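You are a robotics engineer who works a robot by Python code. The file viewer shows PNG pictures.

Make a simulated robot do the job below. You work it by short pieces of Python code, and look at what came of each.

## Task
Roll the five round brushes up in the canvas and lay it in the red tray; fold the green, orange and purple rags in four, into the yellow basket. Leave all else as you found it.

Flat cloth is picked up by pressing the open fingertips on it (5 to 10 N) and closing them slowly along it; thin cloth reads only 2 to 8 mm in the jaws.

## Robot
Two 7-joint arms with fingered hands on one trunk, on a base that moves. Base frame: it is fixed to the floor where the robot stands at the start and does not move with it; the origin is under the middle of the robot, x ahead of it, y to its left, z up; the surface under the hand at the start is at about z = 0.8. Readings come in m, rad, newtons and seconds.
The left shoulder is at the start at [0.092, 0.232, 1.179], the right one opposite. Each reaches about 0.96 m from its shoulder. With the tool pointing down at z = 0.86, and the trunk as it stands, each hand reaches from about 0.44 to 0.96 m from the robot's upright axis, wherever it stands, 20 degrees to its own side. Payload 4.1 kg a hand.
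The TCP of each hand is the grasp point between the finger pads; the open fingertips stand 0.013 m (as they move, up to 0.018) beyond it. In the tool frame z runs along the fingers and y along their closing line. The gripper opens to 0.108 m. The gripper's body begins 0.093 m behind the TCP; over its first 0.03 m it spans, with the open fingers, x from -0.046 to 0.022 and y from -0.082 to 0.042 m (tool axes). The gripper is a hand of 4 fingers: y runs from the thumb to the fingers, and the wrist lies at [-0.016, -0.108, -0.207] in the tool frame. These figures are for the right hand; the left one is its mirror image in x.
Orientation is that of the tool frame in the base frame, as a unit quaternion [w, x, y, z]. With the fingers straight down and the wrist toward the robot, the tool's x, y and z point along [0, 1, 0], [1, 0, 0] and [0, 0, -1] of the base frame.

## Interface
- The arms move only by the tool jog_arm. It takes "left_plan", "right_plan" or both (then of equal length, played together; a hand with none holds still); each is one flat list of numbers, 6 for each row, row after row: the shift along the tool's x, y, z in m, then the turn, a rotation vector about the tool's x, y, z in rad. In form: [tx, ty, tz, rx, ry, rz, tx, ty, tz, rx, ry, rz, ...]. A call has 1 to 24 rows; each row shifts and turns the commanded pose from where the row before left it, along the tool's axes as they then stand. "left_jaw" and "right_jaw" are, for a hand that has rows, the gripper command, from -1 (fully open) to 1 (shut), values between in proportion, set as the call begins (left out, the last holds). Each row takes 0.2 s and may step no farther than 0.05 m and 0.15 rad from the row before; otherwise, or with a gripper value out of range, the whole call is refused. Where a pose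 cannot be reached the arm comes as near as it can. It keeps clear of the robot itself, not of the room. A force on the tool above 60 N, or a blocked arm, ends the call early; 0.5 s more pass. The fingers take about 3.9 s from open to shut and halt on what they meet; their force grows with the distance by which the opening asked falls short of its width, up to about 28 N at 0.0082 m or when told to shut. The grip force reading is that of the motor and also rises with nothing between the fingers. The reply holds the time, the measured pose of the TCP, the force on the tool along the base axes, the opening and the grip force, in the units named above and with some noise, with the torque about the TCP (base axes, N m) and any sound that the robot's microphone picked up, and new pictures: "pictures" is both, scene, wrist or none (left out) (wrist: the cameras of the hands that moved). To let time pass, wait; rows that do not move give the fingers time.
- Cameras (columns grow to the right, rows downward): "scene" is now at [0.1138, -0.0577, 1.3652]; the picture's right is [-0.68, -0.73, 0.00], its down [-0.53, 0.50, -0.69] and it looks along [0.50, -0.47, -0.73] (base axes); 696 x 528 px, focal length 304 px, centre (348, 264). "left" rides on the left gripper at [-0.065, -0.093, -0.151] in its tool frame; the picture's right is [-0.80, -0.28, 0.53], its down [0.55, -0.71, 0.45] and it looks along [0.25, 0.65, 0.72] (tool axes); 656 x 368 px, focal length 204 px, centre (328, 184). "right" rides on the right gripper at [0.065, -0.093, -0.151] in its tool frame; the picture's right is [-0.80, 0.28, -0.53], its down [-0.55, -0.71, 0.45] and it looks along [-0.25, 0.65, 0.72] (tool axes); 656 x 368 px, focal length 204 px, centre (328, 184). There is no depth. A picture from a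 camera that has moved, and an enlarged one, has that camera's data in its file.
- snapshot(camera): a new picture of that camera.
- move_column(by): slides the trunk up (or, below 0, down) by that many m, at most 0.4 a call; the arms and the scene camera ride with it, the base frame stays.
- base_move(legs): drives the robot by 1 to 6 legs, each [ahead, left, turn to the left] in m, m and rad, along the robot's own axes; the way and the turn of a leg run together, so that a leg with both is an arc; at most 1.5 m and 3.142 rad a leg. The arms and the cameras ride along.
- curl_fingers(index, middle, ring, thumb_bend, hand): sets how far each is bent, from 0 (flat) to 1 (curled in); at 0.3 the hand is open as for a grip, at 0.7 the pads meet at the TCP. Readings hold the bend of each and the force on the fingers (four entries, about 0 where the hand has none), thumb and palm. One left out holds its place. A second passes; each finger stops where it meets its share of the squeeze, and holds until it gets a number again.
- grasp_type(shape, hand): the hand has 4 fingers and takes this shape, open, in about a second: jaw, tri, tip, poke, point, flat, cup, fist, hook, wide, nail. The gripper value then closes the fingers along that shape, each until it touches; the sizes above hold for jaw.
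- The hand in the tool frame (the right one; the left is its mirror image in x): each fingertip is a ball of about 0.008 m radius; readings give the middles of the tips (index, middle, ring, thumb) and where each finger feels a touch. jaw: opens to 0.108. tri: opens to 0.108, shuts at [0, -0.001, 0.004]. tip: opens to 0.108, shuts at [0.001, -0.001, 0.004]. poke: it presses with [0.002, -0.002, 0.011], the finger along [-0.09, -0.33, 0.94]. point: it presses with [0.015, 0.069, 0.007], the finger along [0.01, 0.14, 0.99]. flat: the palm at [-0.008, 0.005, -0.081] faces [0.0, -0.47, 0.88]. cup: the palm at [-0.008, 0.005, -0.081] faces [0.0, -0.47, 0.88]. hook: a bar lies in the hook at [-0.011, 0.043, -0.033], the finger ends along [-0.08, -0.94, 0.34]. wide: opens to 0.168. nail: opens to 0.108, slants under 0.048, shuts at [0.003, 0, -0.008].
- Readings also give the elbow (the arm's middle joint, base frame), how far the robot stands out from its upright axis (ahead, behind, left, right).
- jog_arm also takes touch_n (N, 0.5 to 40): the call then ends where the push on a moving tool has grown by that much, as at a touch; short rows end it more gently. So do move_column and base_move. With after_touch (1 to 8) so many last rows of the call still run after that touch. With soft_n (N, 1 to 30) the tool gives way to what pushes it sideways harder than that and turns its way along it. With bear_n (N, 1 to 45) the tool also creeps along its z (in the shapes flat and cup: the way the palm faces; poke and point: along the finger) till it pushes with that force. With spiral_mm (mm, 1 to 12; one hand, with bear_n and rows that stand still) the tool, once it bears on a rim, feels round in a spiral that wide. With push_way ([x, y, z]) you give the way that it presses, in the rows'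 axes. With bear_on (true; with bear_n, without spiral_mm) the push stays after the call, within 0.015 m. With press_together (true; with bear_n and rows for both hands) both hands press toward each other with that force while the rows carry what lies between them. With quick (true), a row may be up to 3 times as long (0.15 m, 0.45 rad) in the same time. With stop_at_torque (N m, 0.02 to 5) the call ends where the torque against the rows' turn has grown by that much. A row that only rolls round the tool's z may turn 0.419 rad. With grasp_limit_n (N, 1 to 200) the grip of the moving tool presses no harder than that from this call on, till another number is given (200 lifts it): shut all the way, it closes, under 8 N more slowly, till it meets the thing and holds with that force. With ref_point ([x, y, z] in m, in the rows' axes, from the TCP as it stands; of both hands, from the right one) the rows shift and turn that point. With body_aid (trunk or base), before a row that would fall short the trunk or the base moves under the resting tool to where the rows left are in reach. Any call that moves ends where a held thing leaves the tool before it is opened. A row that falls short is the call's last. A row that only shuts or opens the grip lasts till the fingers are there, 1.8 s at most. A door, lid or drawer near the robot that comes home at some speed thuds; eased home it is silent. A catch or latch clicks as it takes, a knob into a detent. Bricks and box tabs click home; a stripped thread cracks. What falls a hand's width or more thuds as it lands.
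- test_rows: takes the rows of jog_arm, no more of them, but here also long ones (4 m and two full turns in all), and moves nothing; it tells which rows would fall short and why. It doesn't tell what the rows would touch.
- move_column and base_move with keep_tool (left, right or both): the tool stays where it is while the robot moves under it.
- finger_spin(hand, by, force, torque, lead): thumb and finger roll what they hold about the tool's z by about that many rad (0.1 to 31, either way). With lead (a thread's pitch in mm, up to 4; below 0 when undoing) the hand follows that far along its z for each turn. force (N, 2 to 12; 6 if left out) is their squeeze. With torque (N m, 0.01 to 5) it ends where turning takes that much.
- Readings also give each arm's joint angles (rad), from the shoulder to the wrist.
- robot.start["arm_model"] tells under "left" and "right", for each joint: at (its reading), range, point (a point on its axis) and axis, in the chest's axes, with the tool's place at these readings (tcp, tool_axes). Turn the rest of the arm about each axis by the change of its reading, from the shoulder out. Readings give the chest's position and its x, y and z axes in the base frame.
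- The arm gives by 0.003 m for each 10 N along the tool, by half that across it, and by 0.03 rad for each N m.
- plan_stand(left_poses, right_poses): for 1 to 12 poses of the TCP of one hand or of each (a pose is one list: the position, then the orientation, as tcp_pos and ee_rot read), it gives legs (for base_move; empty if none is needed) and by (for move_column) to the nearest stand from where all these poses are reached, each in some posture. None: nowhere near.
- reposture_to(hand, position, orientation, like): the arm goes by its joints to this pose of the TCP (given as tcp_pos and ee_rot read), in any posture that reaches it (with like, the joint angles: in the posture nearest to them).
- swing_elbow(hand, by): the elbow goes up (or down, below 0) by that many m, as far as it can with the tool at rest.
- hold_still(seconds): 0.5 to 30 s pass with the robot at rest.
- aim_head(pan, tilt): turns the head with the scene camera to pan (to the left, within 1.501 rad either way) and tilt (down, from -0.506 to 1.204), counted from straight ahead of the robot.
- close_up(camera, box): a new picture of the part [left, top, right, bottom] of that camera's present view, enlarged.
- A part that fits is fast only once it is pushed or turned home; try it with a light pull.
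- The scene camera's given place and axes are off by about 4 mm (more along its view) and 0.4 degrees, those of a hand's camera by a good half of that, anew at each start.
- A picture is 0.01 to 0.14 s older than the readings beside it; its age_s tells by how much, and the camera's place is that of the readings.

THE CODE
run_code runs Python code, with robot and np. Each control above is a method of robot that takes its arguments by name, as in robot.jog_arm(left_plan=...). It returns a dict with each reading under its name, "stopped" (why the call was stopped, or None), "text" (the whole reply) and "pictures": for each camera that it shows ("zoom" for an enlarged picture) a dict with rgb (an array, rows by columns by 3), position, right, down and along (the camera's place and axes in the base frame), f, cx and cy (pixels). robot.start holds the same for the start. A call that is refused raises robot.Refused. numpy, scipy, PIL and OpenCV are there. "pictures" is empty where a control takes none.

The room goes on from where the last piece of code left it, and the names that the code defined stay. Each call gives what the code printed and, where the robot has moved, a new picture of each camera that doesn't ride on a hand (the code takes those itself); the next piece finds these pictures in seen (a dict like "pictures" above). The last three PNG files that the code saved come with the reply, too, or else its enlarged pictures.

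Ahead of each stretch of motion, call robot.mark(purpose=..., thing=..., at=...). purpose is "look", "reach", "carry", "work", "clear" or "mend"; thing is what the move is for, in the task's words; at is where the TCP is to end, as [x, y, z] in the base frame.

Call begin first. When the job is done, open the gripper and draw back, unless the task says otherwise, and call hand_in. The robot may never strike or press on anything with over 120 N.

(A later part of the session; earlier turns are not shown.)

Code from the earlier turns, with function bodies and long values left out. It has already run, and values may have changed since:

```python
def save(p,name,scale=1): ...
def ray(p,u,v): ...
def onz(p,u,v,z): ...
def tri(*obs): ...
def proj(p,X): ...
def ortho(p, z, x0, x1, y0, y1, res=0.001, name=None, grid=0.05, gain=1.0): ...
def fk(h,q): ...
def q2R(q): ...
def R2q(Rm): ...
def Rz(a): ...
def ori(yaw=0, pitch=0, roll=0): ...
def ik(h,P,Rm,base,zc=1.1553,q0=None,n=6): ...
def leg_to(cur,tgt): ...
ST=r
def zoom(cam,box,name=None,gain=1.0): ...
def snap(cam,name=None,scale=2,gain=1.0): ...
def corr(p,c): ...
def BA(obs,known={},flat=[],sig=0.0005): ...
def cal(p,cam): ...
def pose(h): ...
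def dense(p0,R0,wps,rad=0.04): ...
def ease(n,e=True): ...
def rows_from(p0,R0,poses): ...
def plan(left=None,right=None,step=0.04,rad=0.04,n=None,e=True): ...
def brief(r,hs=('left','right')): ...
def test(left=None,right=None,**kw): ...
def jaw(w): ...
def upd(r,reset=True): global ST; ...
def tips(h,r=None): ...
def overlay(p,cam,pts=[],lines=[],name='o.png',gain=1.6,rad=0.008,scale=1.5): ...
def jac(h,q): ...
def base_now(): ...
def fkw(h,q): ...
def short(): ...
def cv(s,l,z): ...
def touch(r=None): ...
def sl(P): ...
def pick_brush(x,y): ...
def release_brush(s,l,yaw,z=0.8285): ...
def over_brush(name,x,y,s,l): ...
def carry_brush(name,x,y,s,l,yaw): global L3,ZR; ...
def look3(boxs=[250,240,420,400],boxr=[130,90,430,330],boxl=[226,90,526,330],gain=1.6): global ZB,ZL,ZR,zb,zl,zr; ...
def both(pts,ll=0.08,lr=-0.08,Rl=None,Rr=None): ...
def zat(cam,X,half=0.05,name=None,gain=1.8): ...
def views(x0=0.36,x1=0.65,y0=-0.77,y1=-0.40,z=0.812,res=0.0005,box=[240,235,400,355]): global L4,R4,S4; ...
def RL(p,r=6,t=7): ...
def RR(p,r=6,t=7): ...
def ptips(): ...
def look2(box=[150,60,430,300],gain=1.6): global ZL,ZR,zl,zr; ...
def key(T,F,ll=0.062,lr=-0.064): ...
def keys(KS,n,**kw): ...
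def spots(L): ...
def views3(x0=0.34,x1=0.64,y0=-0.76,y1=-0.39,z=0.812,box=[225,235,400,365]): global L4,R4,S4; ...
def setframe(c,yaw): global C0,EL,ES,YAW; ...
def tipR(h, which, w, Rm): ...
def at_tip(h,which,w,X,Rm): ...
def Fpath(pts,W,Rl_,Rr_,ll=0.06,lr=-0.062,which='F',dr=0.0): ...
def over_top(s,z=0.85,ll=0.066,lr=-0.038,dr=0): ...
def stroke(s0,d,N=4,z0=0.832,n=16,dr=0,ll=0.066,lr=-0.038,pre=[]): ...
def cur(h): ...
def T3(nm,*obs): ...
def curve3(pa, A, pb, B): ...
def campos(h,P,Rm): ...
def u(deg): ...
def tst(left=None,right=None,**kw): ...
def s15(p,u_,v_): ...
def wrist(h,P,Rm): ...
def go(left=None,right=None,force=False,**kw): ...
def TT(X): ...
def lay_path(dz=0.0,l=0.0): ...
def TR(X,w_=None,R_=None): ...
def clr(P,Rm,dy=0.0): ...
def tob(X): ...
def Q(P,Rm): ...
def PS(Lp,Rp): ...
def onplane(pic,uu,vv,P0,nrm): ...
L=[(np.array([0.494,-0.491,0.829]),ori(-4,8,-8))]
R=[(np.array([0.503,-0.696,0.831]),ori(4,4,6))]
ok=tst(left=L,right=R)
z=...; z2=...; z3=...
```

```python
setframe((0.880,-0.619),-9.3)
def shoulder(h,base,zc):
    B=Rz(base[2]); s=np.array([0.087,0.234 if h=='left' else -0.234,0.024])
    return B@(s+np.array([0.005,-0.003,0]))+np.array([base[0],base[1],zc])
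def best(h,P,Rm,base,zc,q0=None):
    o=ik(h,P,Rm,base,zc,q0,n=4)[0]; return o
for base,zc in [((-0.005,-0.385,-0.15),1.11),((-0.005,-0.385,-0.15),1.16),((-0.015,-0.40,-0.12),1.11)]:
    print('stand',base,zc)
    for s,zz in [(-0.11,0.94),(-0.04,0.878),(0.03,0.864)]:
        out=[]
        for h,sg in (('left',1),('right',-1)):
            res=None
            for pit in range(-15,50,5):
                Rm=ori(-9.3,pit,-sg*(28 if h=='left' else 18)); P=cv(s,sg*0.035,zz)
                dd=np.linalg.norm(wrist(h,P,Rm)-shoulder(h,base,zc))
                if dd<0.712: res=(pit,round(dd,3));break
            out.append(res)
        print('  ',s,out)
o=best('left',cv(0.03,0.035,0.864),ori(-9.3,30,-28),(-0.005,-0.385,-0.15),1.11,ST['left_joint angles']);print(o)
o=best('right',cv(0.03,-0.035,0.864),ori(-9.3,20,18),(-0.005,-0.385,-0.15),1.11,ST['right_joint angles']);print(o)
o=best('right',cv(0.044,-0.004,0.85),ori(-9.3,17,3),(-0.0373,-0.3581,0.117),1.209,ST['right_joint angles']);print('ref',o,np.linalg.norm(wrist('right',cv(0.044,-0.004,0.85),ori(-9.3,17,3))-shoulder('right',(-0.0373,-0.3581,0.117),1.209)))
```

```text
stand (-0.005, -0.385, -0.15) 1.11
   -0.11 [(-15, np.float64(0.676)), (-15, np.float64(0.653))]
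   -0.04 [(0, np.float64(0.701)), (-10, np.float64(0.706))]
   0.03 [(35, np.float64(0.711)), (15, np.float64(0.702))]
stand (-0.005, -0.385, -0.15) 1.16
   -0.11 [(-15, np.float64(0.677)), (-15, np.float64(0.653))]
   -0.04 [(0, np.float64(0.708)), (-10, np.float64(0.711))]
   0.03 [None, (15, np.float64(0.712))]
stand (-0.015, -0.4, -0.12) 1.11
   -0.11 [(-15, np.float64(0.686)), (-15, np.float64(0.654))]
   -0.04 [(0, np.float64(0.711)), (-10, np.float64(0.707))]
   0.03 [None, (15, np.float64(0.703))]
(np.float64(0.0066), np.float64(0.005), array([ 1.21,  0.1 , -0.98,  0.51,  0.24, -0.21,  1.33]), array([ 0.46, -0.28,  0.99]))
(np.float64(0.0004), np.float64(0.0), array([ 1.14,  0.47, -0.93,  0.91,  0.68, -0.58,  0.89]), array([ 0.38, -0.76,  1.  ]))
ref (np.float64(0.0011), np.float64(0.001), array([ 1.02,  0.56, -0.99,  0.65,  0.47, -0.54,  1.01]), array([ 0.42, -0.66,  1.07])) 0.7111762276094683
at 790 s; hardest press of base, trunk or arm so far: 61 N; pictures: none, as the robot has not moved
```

```python
NB=(-0.012,-0.39,-0.20); zc=ST['chest position'][2]; print(zc)
def show(nm,h,P,Rm,z=None):
    o=best(h,np.array(P),Rm,NB,z or zc,ST[h+'_joint angles']); print(nm,h,o[0],o[1],o[2],o[3],'wr',np.round(wrist(h,P,Rm),2))
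print('option +90')
show('near up','left',[0.487,-0.593,0.815],ori(90,1.5,-4))
show('near rolled','left',[0.487,-0.593,0.84],ori(90,1.5,-36))
show('far up','right',[0.556,-0.593,0.815],ori(90,1.5,4))
print('option -90')
show('near up','right',[0.487,-0.593,0.815],ori(-90,1.5,4))
show('near rolled','right',[0.487,-0.593,0.84],ori(-90,1.5,36))
show('far up','left',[0.556,-0.593,0.815],ori(-90,1.5,-4))
show('far rolled','left',[0.556,-0.593,0.84],ori(-90,1.5,-36))
show('lift','right',[0.487,-0.593,0.95],ori(-90,0,22))
show('lift','left',[0.556,-0.593,0.95],ori(-90,0,-22))
show('lift+','left',[0.487,-0.593,0.95],ori(90,0,-22))
show('lift+','right',[0.556,-0.593,0.95],ori(90,0,22))
show('end','left',cv(0.03,0.035,0.864),ori(-9.3,27,-28),zc-0.09)
show('end','right',cv(0.03,-0.035,0.864),ori(-9.3,20,18),zc-0.09)
```

```text
1.2115
option +90
near up left 0.0381 0.007 [ 1.6  -0.12 -1.93  0.8  -1.36  1.7  -0.18] [ 0.42 -0.42  1.18] wr [ 0.46 -0.71  1.02]
near rolled left 0.0479 0.007 [ 1.71 -0.2  -1.99  1.04 -1.61  1.71  0.39] [ 0.39 -0.45  1.2 ] wr [ 0.35 -0.71  1.  ]
far up right 0.0037 0.001 [ 1.08  0.72 -1.38  1.18 -1.    1.03  1.74] [ 0.31 -0.87  1.1 ] wr [ 0.59 -0.71  1.02]
option -90
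near up right 0.091 0.007 [ 0.26 -0.34 -0.21  1.94  2.06  2.01 -1.99] [ 0.14 -0.52  0.87] wr [ 0.46 -0.48  1.02]
near rolled right 0.0359 0.005 [ 0.06 -0.15 -0.66  1.86 -0.96 -1.7   1.97] [ 0.07 -0.57  0.84] wr [ 0.35 -0.48  1.  ]
far up left 0.0147 0.003 [ 1.39  0.49 -1.85  1.25 -0.79  0.42  2.26] [ 0.5  -0.19  1.17] wr [ 0.59 -0.48  1.02]
far rolled left 0.0117 0.002 [ 1.22  0.31 -1.59  0.7  -0.54  1.15  2.16] [ 0.47 -0.24  1.09] wr [ 0.69 -0.48  1.  ]
lift right 0.0212 0.002 [ 1.94  0.5  -2.01  1.93 -1.75  1.46  0.14] [ 0.38 -0.71  1.37] wr [ 0.39 -0.48  1.14]
lift left 0.0142 0.002 [ 1.52  0.53 -1.76  1.18 -0.52  0.84  2.3 ] [ 0.5  -0.19  1.23] wr [ 0.65 -0.48  1.14]
lift+ left 0.0316 0.004 [ 1.98 -0.02 -1.97  1.18 -1.25  1.64  0.15] [ 0.41 -0.42  1.32] wr [ 0.39 -0.7   1.14]
lift+ right 0.0096 0.001 [ 1.39  0.71 -1.61  1.07 -0.66  1.35  1.88] [ 0.35 -0.84  1.2 ] wr [ 0.65 -0.7   1.14]
end left 0.0037 0.002 [ 1.19  0.2  -1.02  0.59  0.37 -0.26  1.28] [ 0.47 -0.27  1.  ] wr [ 0.76 -0.45  0.97]
end right 0.0013 0.001 [ 1.23  0.36 -1.07  0.72  0.81 -0.46  0.86] [ 0.38 -0.74  1.03] wr [ 0.73 -0.71  1.01]
at 790 s; hardest press of base, trunk or arm so far: 61 N; pictures: none, as the robot has not moved
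```

```python
setframe((0,0),0)
L=[(np.array([0.465,-0.488,0.875]),ori(0,6,-8)),(np.array([0.485,-0.44,0.915]),ori(40,3,-6)),(np.array([0.512,-0.375,0.92]),ori(85,1.5,-4))]
R=[(np.array([0.478,-0.696,0.875]),ori(8,2,8)),(np.array([0.54,-0.725,0.92]),ori(45,0,10)),(np.array([0.61,-0.745,0.93]),ori(82,1.5,12))]
ok=tst(left=L,right=R)
if ok:
    robot.mark(purpose='clear',thing='purple rag',at=[0.61,-0.745,0.93])
    r=go(left=L,right=R,lw=0.056,rw=0.056,n=18)
    ps=snap('scene')
    z=zat('scene',(0.51,-0.595,0.81),0.17,'z.png',2.0)
    ortho(ps,0.808,0.39,0.65,-0.78,-0.40,0.0005,'o.png',0.05,2.0)
    print(ST['robot x, y, heading'], leg_to(ST['robot x, y, heading'],NB))
```

```text
14 rows: ok
left p [0.5115, -0.3749, 0.9205] F [0.0, -0.5, 0.2] w 0.0541 g 0.0 ff [0.1, 0.1, 0.0, 0.0, 0.0, 0.0] q [ 1.74  0.12 -1.7   1.24 -1.61  1.78 -0.34] el [0.407, -0.187, 1.262]
right p [0.6098, -0.7448, 0.9304] F [-0.9, -0.1, -0.5] w 0.0537 g 0.0 ff [0.0, 0.0, 0.1, 0.0, 0.0, 0.0] q [ 0.85  1.27 -0.78  1.34  2.14 -1.43 -1.09] el [0.308, -0.891, 1.177]
  > left joints allow a turn about the tool's z of: [3.665, -3.491]
  > right joints allow a turn about the tool's z of: [3.84, -1.92]
  > hardest press of base, trunk or arm so far: 61 N
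  > stops so far: 1
[-0.0373, -0.3581, 0.117] [0.026713396388173178, -0.0309523213743388, -0.317]
at 794 s; hardest press of base, trunk or arm so far: 61 N; pictures: scene, z.png, o.png
```

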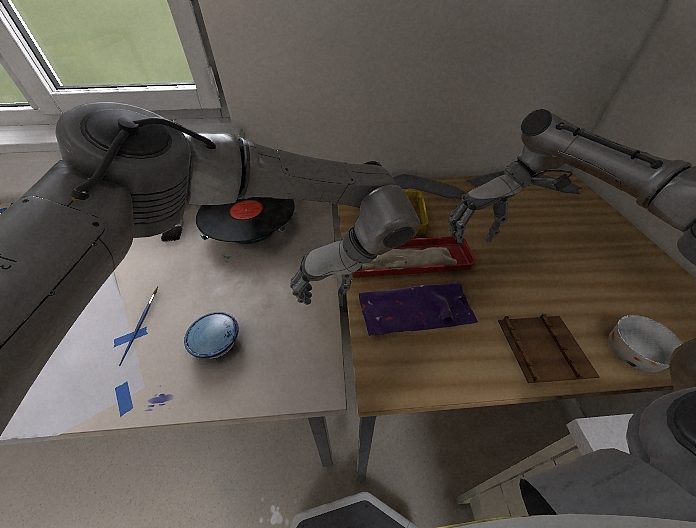

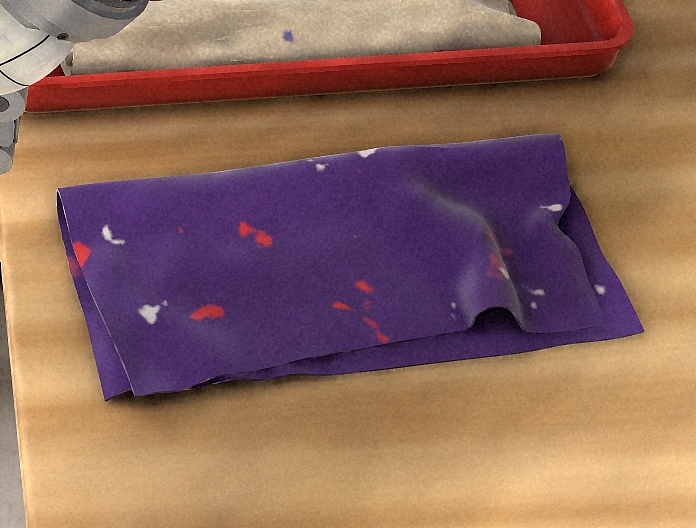

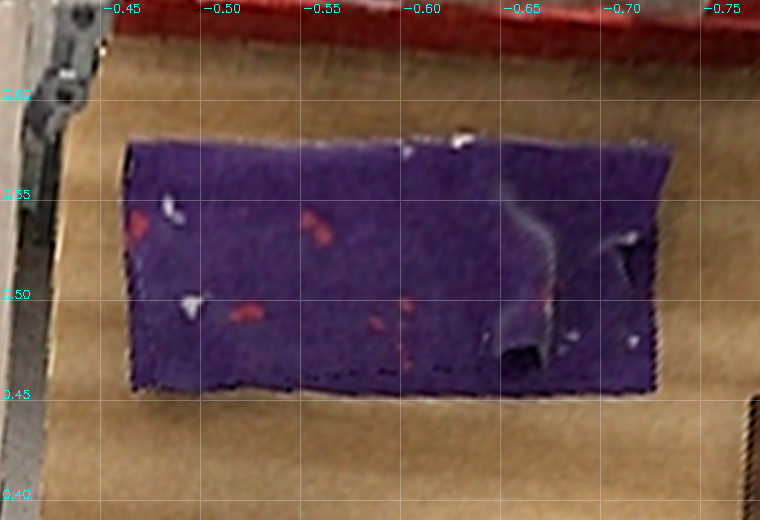

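```python
robot.mark(purpose='reach',thing='purple rag',at=[0.49,-0.575,0.92])
r=upd(robot.base_move(legs=[leg_to(ST['robot x, y, heading'],NB)],keep_tool='right'))
brief(r); print(r['robot x, y, heading'], r['stopped'])
ps=snap('scene','s.png',1.5,1.5)
```

```text
left p [0.5055, -0.574, 0.9207] F [-0.6, 1.5, 0.0] w 0.0541 g 0.0 ff [0.1, 0.0, 0.0, 0.1, 0.1, 0.0] q [ 1.74  0.12 -1.7   1.24 -1.61  1.78 -0.34] el [0.463, -0.364, 1.263]
right p [0.611, -0.7436, 0.9305] F [-0.6, -1.1, 0.5] w 0.0537 g 0.0 ff [0.0, 0.0, 0.1, 0.0, 0.1, 0.0] q [ 1.12  0.82 -0.89  1.22  1.98 -1.5  -1.  ] el [0.308, -0.898, 1.149]
  > hardest press of base, trunk or arm so far: 61 N
  > stops so far: 1
[-0.0082, -0.3902, -0.196] None
at 797 s; hardest press of base, trunk or arm so far: 61 N; pictures: scene, s.png
```

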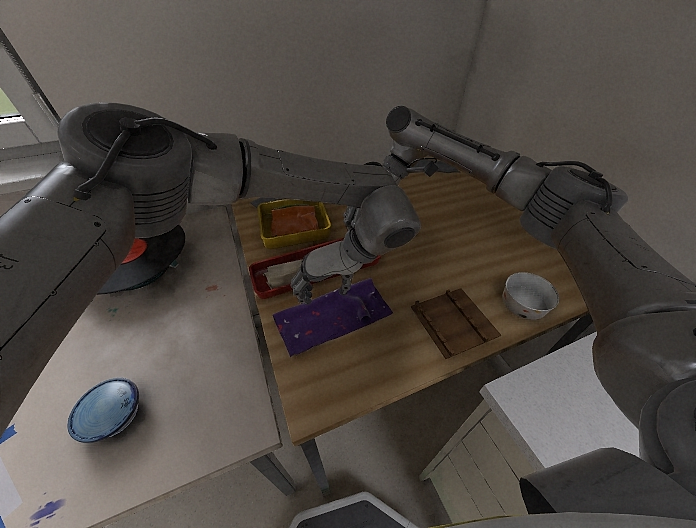

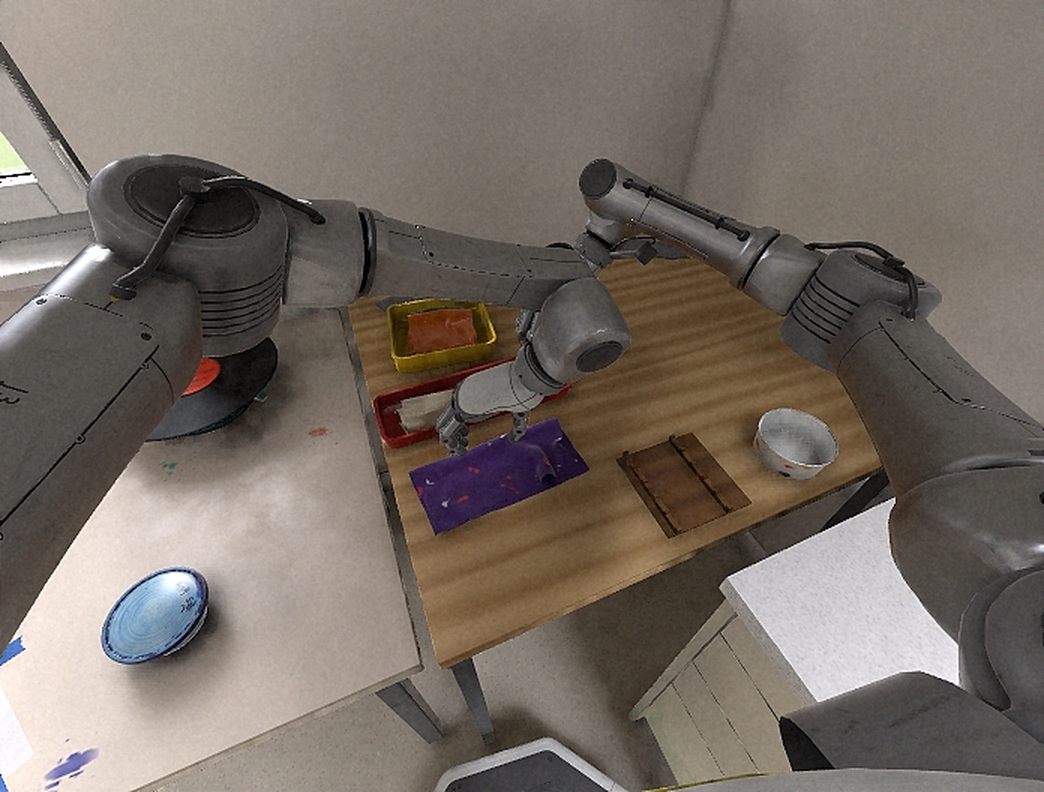

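```python
ortho(ps,0.808,0.39,0.65,-0.78,-0.40,0.0005,'o.png',0.05,2.0)
ortho(ps,0.848,0.74,1.02,-0.78,-0.46,0.0005,'o2.png',0.05,2.0)
RgL=ori(90,1.5,-4)
PL=np.array([0.489,-0.596,0.8195])
print(tst(left=[(PL+[0,0,0.03],RgL),(PL,RgL)]))
print(tst(left=[(PL+[0,0,0.03],RgL),(PL,RgL),(PL+[0,0,0.015],ori(90,1.5,-36))],right=[(np.array([0.60,-0.66,0.90]),ori(88,1.5,10)),(np.array([0.556,-0.596,0.86]),ori(90,1.5,4)),(np.array([0.556,-0.596,0.8195]),ori(90,1.5,4))]))
```

```text
5 rows: ok
True
10 rows: right hand would fall short: row 6, 7 (row 6: the arm would meet the other arm; short by 0.014 m and 0.017 rad; another posture of the arm reaches the last pose; with body_aid the robot looks for a place from which the rows are in reach)
left fingertips at the last pose, as now bent (base frame): [[0.498, -0.561, 0.837], [0.484, -0.561, 0.826], [0.467, -0.56, 0.819], [0.489, -0.632, 0.83]]
right fingertips at the last pose, as now bent (base frame): [[0.546, -0.561, 0.817], [0.565, -0.56, 0.816], [0.583, -0.56, 0.818], [0.558, -0.632, 0.815]]
False
at 797 s; hardest press of base, trunk or arm so far: 61 N; pictures: scene, o.png, o2.png
```

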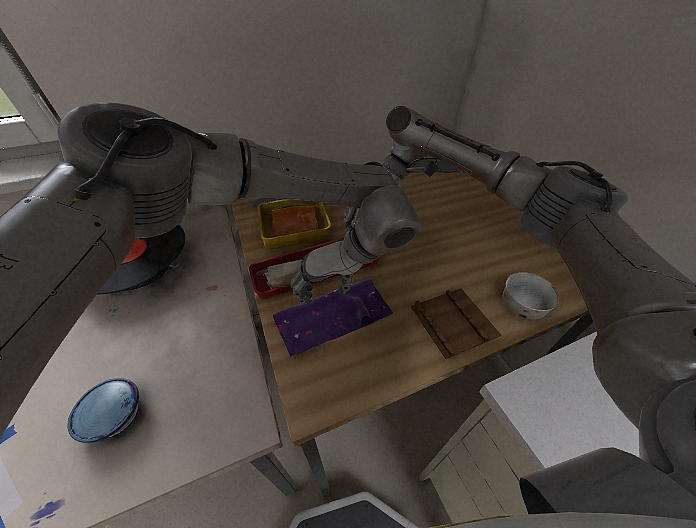

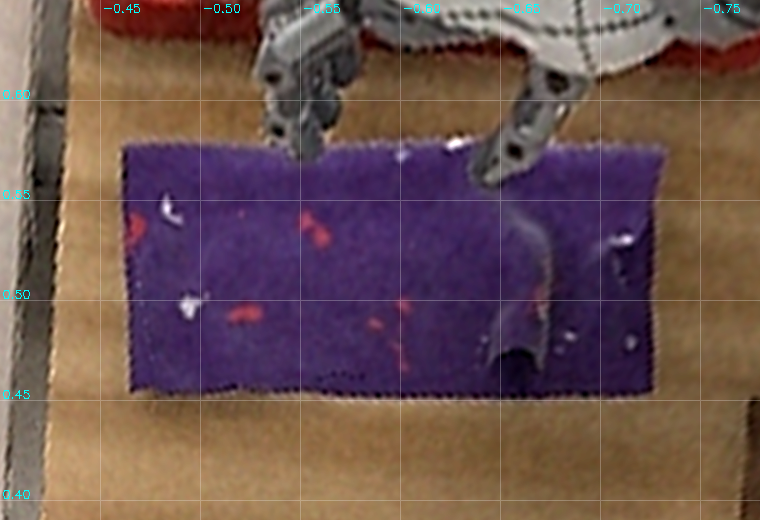

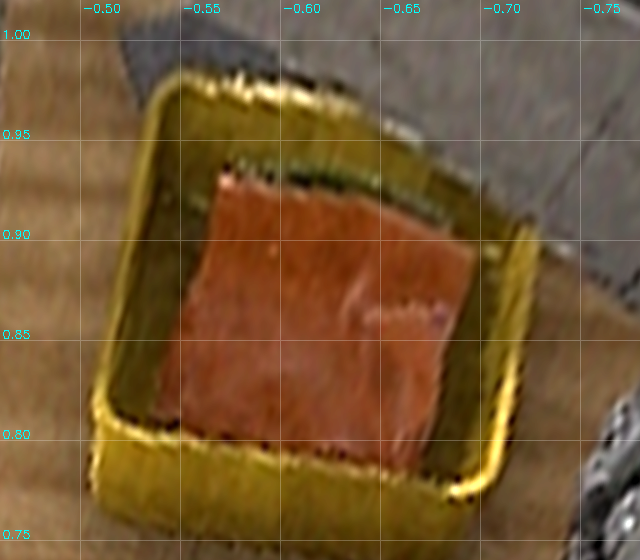

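```python
PL=np.array([0.489,-0.5955,0.8195])
robot.mark(purpose='reach',thing='purple rag',at=PL.tolist())
r=go(left=[(PL+[0,0,0.03],RgL),(PL,RgL)],lw=0.056,n=9,quiet=True)
robot.mark(purpose='work',thing='purple rag',at=[0.489,-0.5955,0.8145])
r=upd(robot.jog_arm(left_plan=[0]*6*5,bear_n=9))
brief(r,['left']); ptips()
r=upd(robot.jog_arm(left_plan=[0]*6*12,left_jaw=1,bear_n=9,grasp_limit_n=15))
brief(r,['left'])
z=zat('scene',(0.51,-0.595,0.81),0.14,'z.png',2.0)
z2=zat('left',(0.53,-0.595,0.82),0.07,'z2.png',2.0)
z3=zat('right',(0.53,-0.595,0.82),0.10,'z3.png',2.0)
```

```text
left p [0.4897, -0.5955, 0.8145] F [-0.7, 0.8, 10.0] w 0.0558 g 0.1 ff [0.0, 0.0, 0.1, 0.0, 0.0, 0.0] q [ 1.53 -0.1  -1.76  0.82 -1.55  1.79 -0.16] el [0.428, -0.408, 1.163]
  > left joints allow a turn about the tool's z of: [4.189, -3.142]
  > hardest press of base, trunk or arm so far: 61 N
  > stops so far: 1
left [(0.4984, -0.5614, 0.8115), (0.4803, -0.5601, 0.8105), (0.462, -0.5601, 0.814), (0.4873, -0.631, 0.8102)]
right [(0.6061, -0.7073, 0.929), (0.6249, -0.7092, 0.9255), (0.6429, -0.7112, 0.9254), (0.6079, -0.7793, 0.9258)]
left p [0.4895, -0.5958, 0.8148] F [0.2, -1.8, 9.0] w 0.0 g 15.0 ff [0.0, 0.0, 0.0, 0.0, 0.0, 0.0] q [ 1.53 -0.1  -1.76  0.82 -1.55  1.79 -0.16] el [0.429, -0.408, 1.163]
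  > left joints allow a turn about the tool's z of: [4.189, -3.142]
  > hardest press of base, trunk or arm so far: 61 N
  > stops so far: 1
at 806 s; hardest press of base, trunk or arm so far: 61 N; pictures: scene, z.png, z2.png, z3.png
```

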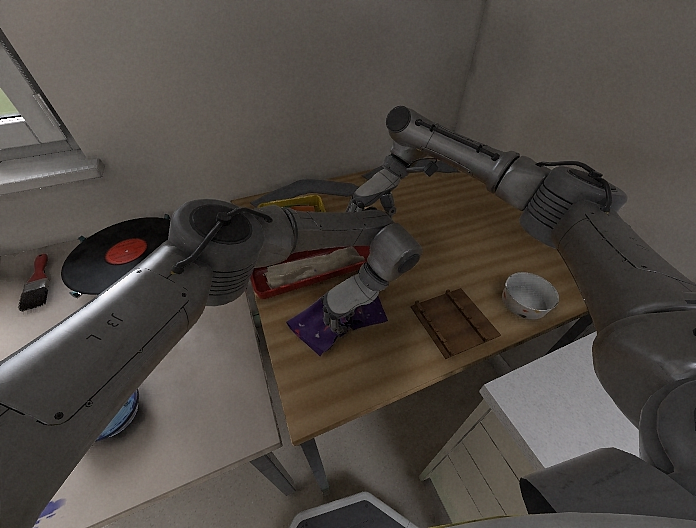

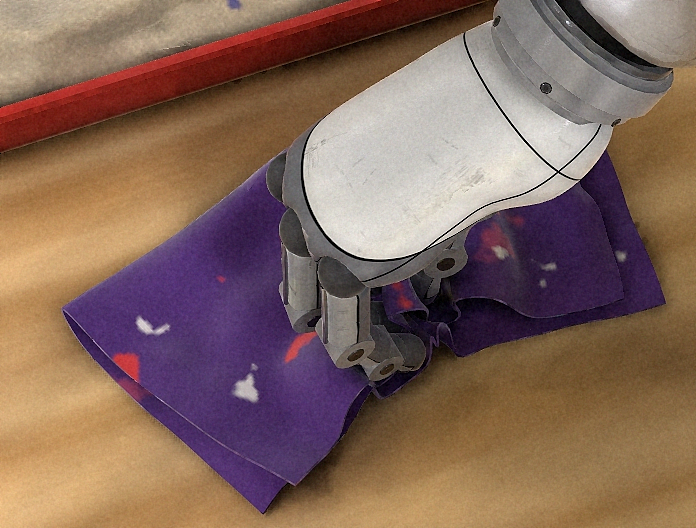

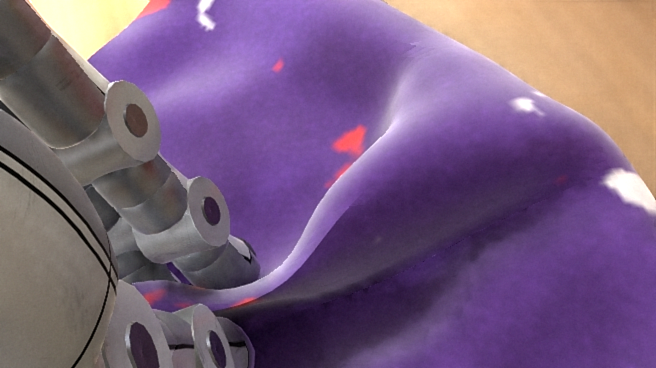

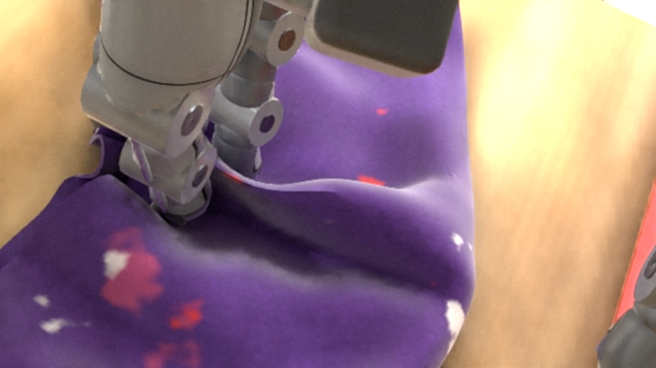

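```python
T3('wsmall',(z2,525,105),(z3,457,240))
T3('wbig',(z2,628,188),(z3,455,318))
L=[(np.array([0.489,-0.5955,0.833]),ori(90,1.5,-32))]
R=[(np.array([0.60,-0.68,0.915]),ori(88,1.5,14)),(np.array([0.572,-0.600,0.885]),ori(90,1.5,12))]
ok=tst(left=L,right=R)
```

```text
wsmall [ 0.5701 -0.6072  0.83  ] sl (0.5701, -0.6072) err [0.0005, 0.0005]
wbig [ 0.5773 -0.6248  0.8166] sl (0.5773, -0.6248) err [0.0006, 0.0006]
5 rows: ok
at 806 s; hardest press of base, trunk or arm so far: 61 N; pictures: scene
```

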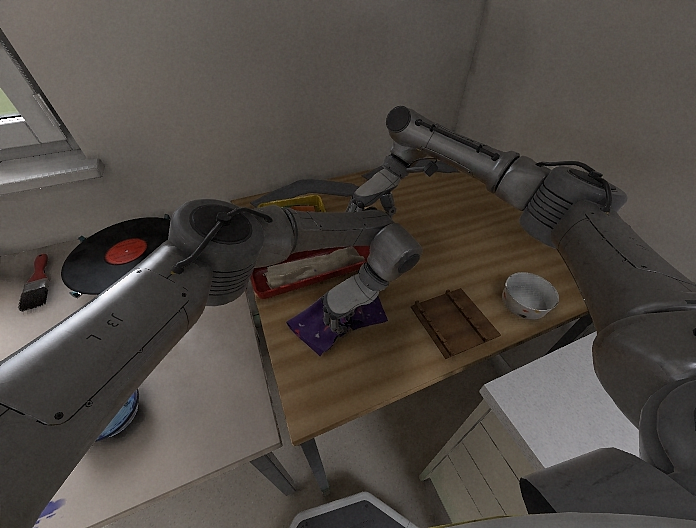

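```python
robot.mark(purpose='reach',thing='purple rag',at=[0.572,-0.600,0.885])
r=go(left=L,right=R,rw=0.05,n=11)
z=zat('scene',(0.53,-0.595,0.82),0.14,'z.png',2.0)
z2=zat('left',(0.55,-0.595,0.83),0.07,'z2.png',2.0)
z3=zat('right',(0.54,-0.595,0.83),0.08,'z3.png',2.0)
```

```text
left p [0.4887, -0.5947, 0.8303] F [-0.8, 0.7, -1.0] w 0.0 g 15.2 ff [0.1, 0.1, 0.0, 0.0, 0.1, 0.0] q [ 1.52 -0.14 -1.72  1.03 -1.9   1.9   0.31] el [0.418, -0.42, 1.156]
right p [0.572, -0.5993, 0.8845] F [-0.3, -0.1, 1.0] w 0.0497 g 0.0 ff [0.0, 0.0, 0.1, 0.0, 0.0, 0.0] q [ 1.07  0.7  -0.98  1.49  1.89 -1.34 -0.84] el [0.321, -0.866, 1.108]
  > left joints allow a turn about the tool's z of: [0.349, -0.524]
  > right joints allow a turn about the tool's z of: [0.698, -2.269]
  > hardest press of base, trunk or arm so far: 61 N
  > stops so far: 1
at 809 s; hardest press of base, trunk or arm so far: 61 N; pictures: scene, z.png, z2.png, z3.png
```

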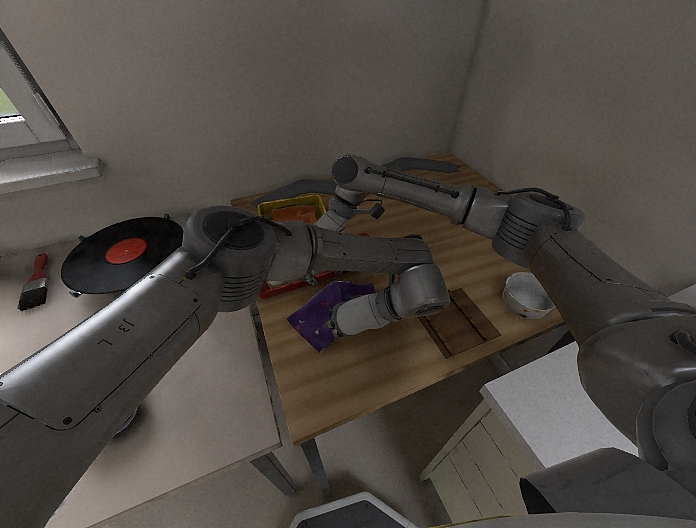

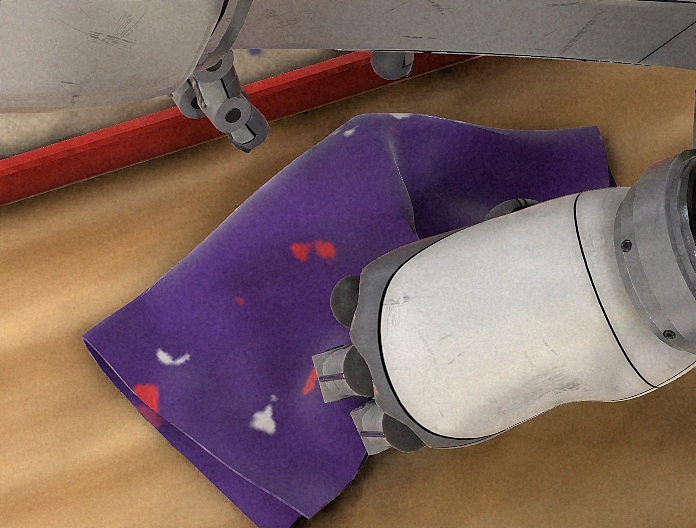

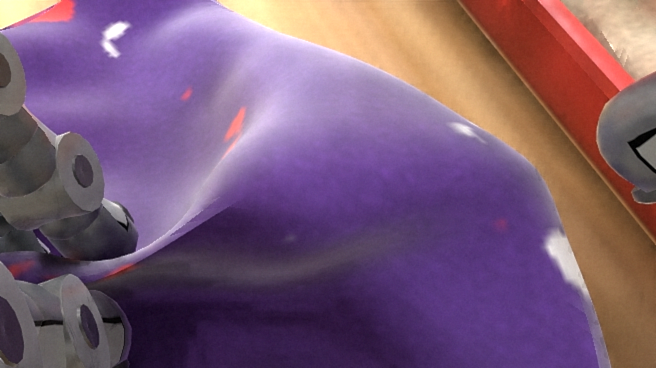

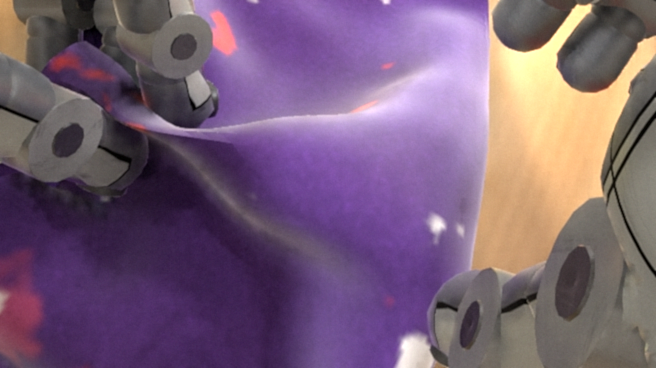

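```python
T3('wsmall',(z,349,132),(z2,462,129),(z3,436,224))
T3('wbig',(z,400,116),(z2,565,258),(z3,412,350))
T3('pinkdot',(z2,502,225),(z3,389,300))
T3('red',(z,325,249),(z2,236,124),(z3,366,106))
T3('reddot',(z,240,300),(z2,186,94),(z3,387,66))
sp=[(488,0),(490,90),(485,160),(475,230),(468,275)]
curve3(z2,[(300,40),(380,70),(450,110),(500,142),(535,168)],z3,sp)
print('spine ends',onz(z,84,339,0.81),onz(z,598,126,0.81))
# marks on the flat strip, for material coordinates
for nm,uv in dict(red1=(245,229),red2=(263,239),ws=(321,166),wb=(368,152),reddot=(181,231)).items(): pass
```

```text
wsmall [ 0.563  -0.6087  0.8604] sl (0.563, -0.6087) err [0.0007, 0.0008, 0.0013]
wbig [ 0.5686 -0.6329  0.8525] sl (0.5686, -0.6329) err [0.0013, 0.0013, 0.0024]
pinkdot [ 0.5615 -0.6246  0.8531] sl (0.5615, -0.6246) err [0.001, 0.001]
red [ 0.5346 -0.5801  0.8386] sl (0.5346, -0.5801) err [0.0058, 0.0008, 0.0058]
reddot [ 0.5382 -0.5481  0.8149] sl (0.5382, -0.5481) err [0.0008, 0.0008, 0.0014]
(300, 40) (0.5696, -0.5455) 0.8216 [0.0001, 0.0001]
(380, 70) (0.5722, -0.5737) 0.8372 [0.0, 0.0]
(450, 110) (0.5742, -0.5942) 0.8451 [0.0, 0.0]
(500, 142) (0.5756, -0.6071) 0.849 [0.0, 0.0]
(535, 168) (0.5757, -0.6136) 0.8521 [0.0023, 0.0023]
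spine ends [ 0.5508 -0.4874  0.81  ] [ 0.5579 -0.7236  0.81  ]
at 809 s; hardest press of base, trunk or arm so far: 61 N; pictures: none, as the robot has not moved
```

```python
RgR=ori(90,1.5,10)
PRr=np.array([0.553,-0.6025,0.822])
L=[(np.array([0.4885,-0.5955,0.833]),ori(90,1.5,-36))]
R=[(np.array([0.556,-0.602,0.86]),RgR),(PRr,RgR)]
print(campos('left',*L[0]),campos('right',*R[1]))
ok=tst(left=L,right=R)
if ok:
    robot.mark(purpose='reach',thing='purple rag',at=PRr.tolist())
    r=go(left=L,right=R,rw=0.052,n=8)
    z=zat('scene',(0.53,-0.595,0.82),0.14,'z.png',2.0)
    z2=zat('left',(0.55,-0.60,0.83),0.07,'z2.png',2.0)
    z3=zat('right',(0.53,-0.60,0.83),0.07,'z3.png',2.0)
```

```text
[ 0.4523 -0.6927  0.9909] [ 0.5152 -0.6997  0.9795]
2 rows: ok
left p [0.4893, -0.5956, 0.8327] F [-0.7, 0.4, 0.1] w 0.0 g 15.0 ff [0.1, 0.0, 0.0, 0.0, 0.0, 0.1] q [ 1.48 -0.15 -1.68  1.05 -2.02  1.95  0.35] el [0.416, -0.417, 1.144]
right p [0.5532, -0.6035, 0.8221] F [0.1, -0.2, 0.0] w 0.051 g 0.0 ff [0.0, 0.0, 0.1, 0.0, 0.1, 0.0] q [ 0.97  0.7  -1.01  1.53  1.79 -1.25 -0.89] el [0.3, -0.872, 1.076]
  > left joints allow a turn about the tool's z of: [0.349, 0.0]
  > right joints allow a turn about the tool's z of: [0.0, -0.524]
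  > hardest press of base, trunk or arm so far: 61 N
  > stops so far: 1
at 811 s; hardest press of base, trunk or arm so far: 61 N; pictures: scene, z.png, z2.png, z3.png
```

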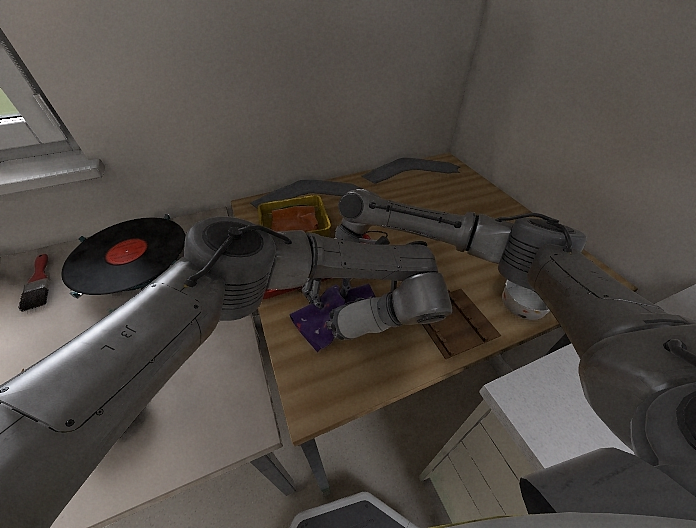

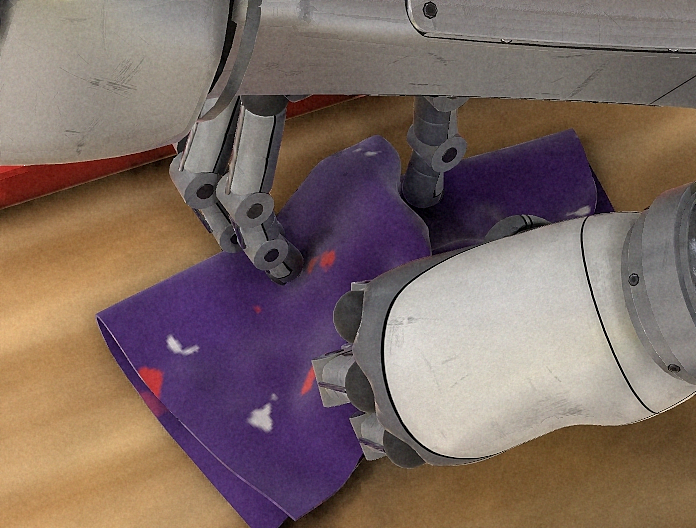

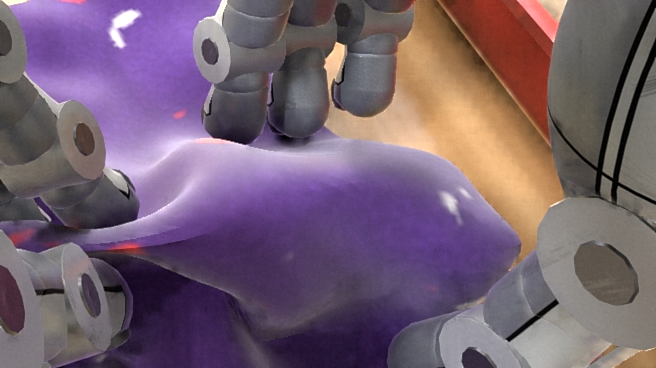

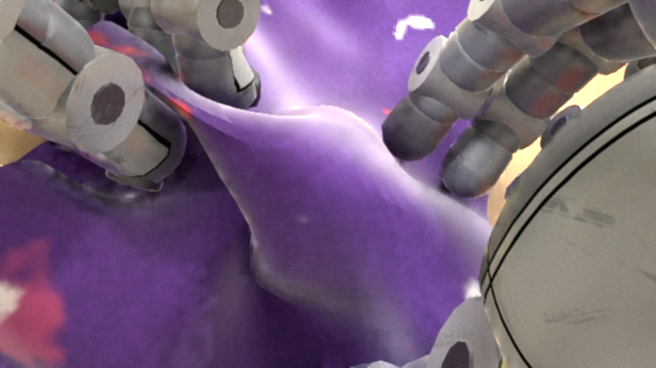

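```python
T3('wsmall',(z,370,153),(z2,450,203))
T3('red',(z,325,259),(z2,212,143))
T3('reddot',(z,257,309),(z2,180,115),(z3,386,111))
sp=[(330,133),(380,143),(430,155),(465,175),(495,210),(519,240),(520,258),(500,285),(478,305)]
curve3(z,[(290,200),(310,172),(335,152),(360,140),(378,136),(392,143),(401,160)],z2,sp)
print('spine ends',onz(z,97,316,0.81),onz(z,574,129,0.81))
ptips()
```

```text
wsmall [ 0.5609 -0.6186  0.8463] sl (0.5609, -0.6186) err [0.0003, 0.0003]
red [ 0.5289 -0.5843  0.8336] sl (0.5289, -0.5843) err [0.0005, 0.0005]
reddot [ 0.537  -0.5559  0.8077] sl (0.537, -0.5559) err [0.0003, 0.0004, 0.0007]
(290, 200) (0.5721, -0.5861) 0.8212 [0.0, 0.0]
(310, 172) (0.5759, -0.5973) 0.8293 [0.0, 0.0]
(335, 152) (0.58, -0.6105) 0.8308 [0.0, 0.0]
(360, 140) (0.5803, -0.6222) 0.8316 [0.0003, 0.0003]
(378, 136) (0.566, -0.6244) 0.8488 [0.0, 0.0]
(392, 143) (0.5435, -0.6209) 0.8705 [0.0, 0.0]
(401, 160) (0.5298, -0.6186) 0.8764 [0.0, 0.0]
spine ends [ 0.5602 -0.4968  0.81  ] [ 0.5621 -0.7156  0.81  ]
left [(0.4984, -0.5978, 0.8363), (0.4835, -0.5933, 0.8225), (0.4678, -0.5954, 0.8167), (0.4919, -0.612, 0.8292)]
right [(0.5439, -0.5704, 0.82), (0.5623, -0.5689, 0.8171), (0.5805, -0.5697, 0.8182), (0.5555, -0.6378, 0.818)]
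at 811 s; hardest press of base, trunk or arm so far: 61 N; pictures: none, as the robot has not moved
```

```python
robot.mark(purpose='work',thing='purple rag',at=[0.553,-0.602,0.836])
r=upd(robot.jog_arm(right_plan=[0]*6*5,bear_n=7))
brief(r,['right'])
r=upd(robot.jog_arm(right_plan=[0]*6*9,right_jaw=jaw(0.014),bear_n=7))
brief(r,['right'])
z=zat('scene',(0.53,-0.595,0.82),0.14,'z.png',2.0)
z2=zat('left',(0.55,-0.60,0.84),0.07,'z2.png',2.0)
z3=zat('right',(0.53,-0.60,0.835),0.07,'z3.png',2.0)
```

```text
right p [0.5517, -0.6025, 0.8152] F [0.6, -0.5, 8.6] w 0.0515 g 0.0 ff [0.0, 0.1, 0.1, 0.1, 0.0, 0.1] q [ 0.96  0.69 -1.01  1.53  1.78 -1.24 -0.9 ] el [0.299, -0.871, 1.072]
  > right joints allow a turn about the tool's z of: [0.0, -0.524]
  > hardest press of base, trunk or arm so far: 61 N
  > stops so far: 1
right p [0.5518, -0.6021, 0.8144] F [0.2, 1.9, 7.0] w 0.0098 g 1.0 ff [0.1, 0.0, 0.0, 0.0, 0.0, 0.0] q [ 0.96  0.69 -1.01  1.52  1.78 -1.24 -0.9 ] el [0.298, -0.871, 1.071]
  > right joints allow a turn about the tool's z of: [0.0, -0.524]
  > hardest press of base, trunk or arm so far: 61 N
  > stops so far: 1
at 816 s; hardest press of base, trunk or arm so far: 61 N; pictures: scene, z.png, z2.png, z3.png
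```

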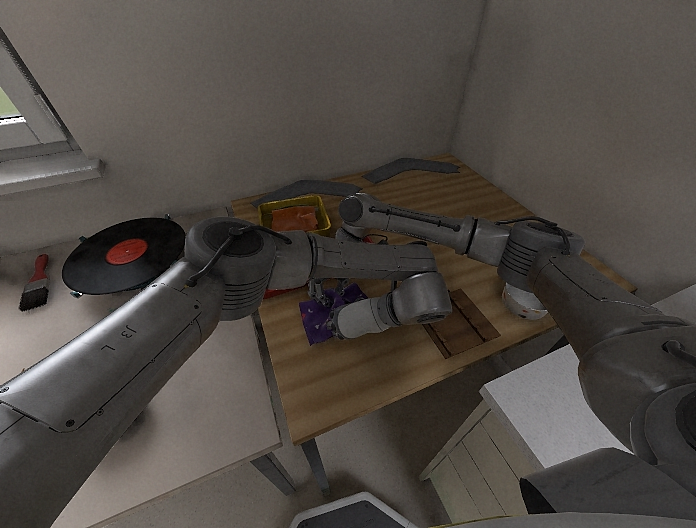

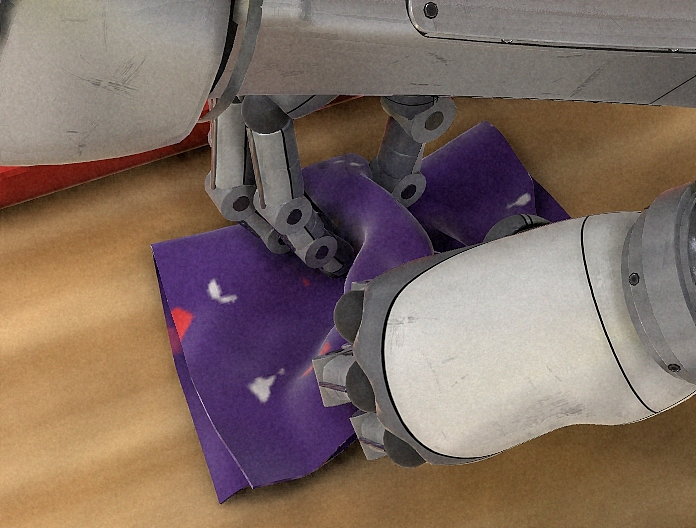

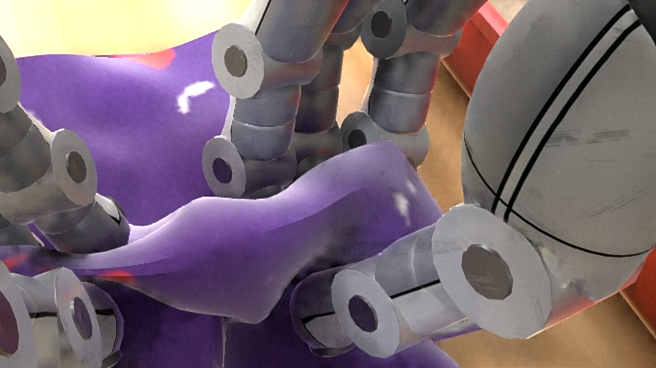

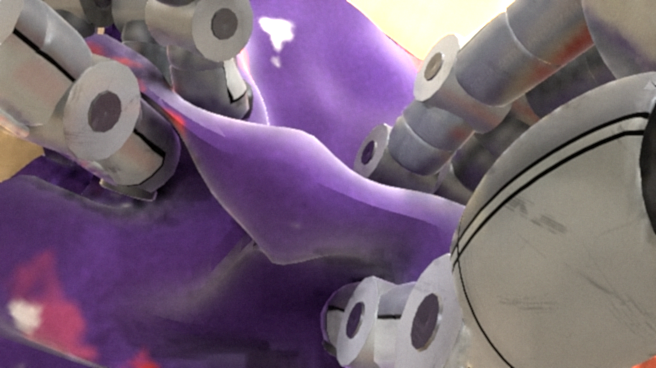

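```python
print('spine ends',onz(z,152,244,0.81),onz(z,485,122,0.81))
T3('wsmall',(z,357,165),(z2,402,205))
T3('top',(z,350,153),(z2,385,141))
ptips()
```

```text
spine ends [ 0.5841 -0.5284  0.81  ] [ 0.5827 -0.6823  0.81  ]
wsmall [ 0.5584 -0.6114  0.8454] sl (0.5584, -0.6114) err [0.0001, 0.0001]
top [ 0.5521 -0.6063  0.8621] sl (0.5521, -0.6063) err [0.0003, 0.0003]
left [(0.498, -0.5977, 0.8365), (0.4831, -0.5932, 0.8227), (0.4674, -0.5953, 0.8169), (0.4915, -0.6119, 0.8294)]
right [(0.5426, -0.5922, 0.8125), (0.5608, -0.5902, 0.8103), (0.5797, -0.5947, 0.8098), (0.5508, -0.6146, 0.8106)]
at 816 s; hardest press of base, trunk or arm so far: 61 N; pictures: none, as the robot has not moved
```

```python
R=[(np.array([0.554,-0.602,0.840]),ori(90,1.5,12))]
ok=tst(right=R)
r=go(right=R,rw=0.017,n=5,quiet=True)
r=upd(robot.jog_arm(right_plan=[0]*6*6,right_jaw=1,grasp_limit_n=15))
brief(r)
z=zat('scene',(0.53,-0.595,0.82),0.14,'z.png',2.0)
z2=zat('left',(0.55,-0.60,0.845),0.07,'z2.png',2.0)
z3=zat('right',(0.53,-0.60,0.84),0.07,'z3.png',2.0)
```

```text
1 rows: ok
left p [0.4891, -0.5956, 0.8328] F [-1.1, 0.8, 0.5] w 0.0 g 14.4 ff [0.1, 0.1, 0.1, 0.0, 0.0, 0.0] q [ 1.48 -0.15 -1.68  1.06 -2.02  1.95  0.35] el [0.416, -0.417, 1.144]
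right p [0.5537, -0.6026, 0.8361] F [-1.2, -1.1, -1.5] w 0.0 g 14.5 ff [0.0, 0.0, 0.0, 0.0, 0.0, 0.0] q [ 0.98  0.69 -0.99  1.52  1.82 -1.29 -0.86] el [0.304, -0.87, 1.081]
  > right joints allow a turn about the tool's z of: [0.175, -0.698]
  > hardest press of base, trunk or arm so far: 61 N
  > stops so far: 1
at 820 s; hardest press of base, trunk or arm so far: 61 N; pictures: scene, z.png, z2.png, z3.png
```

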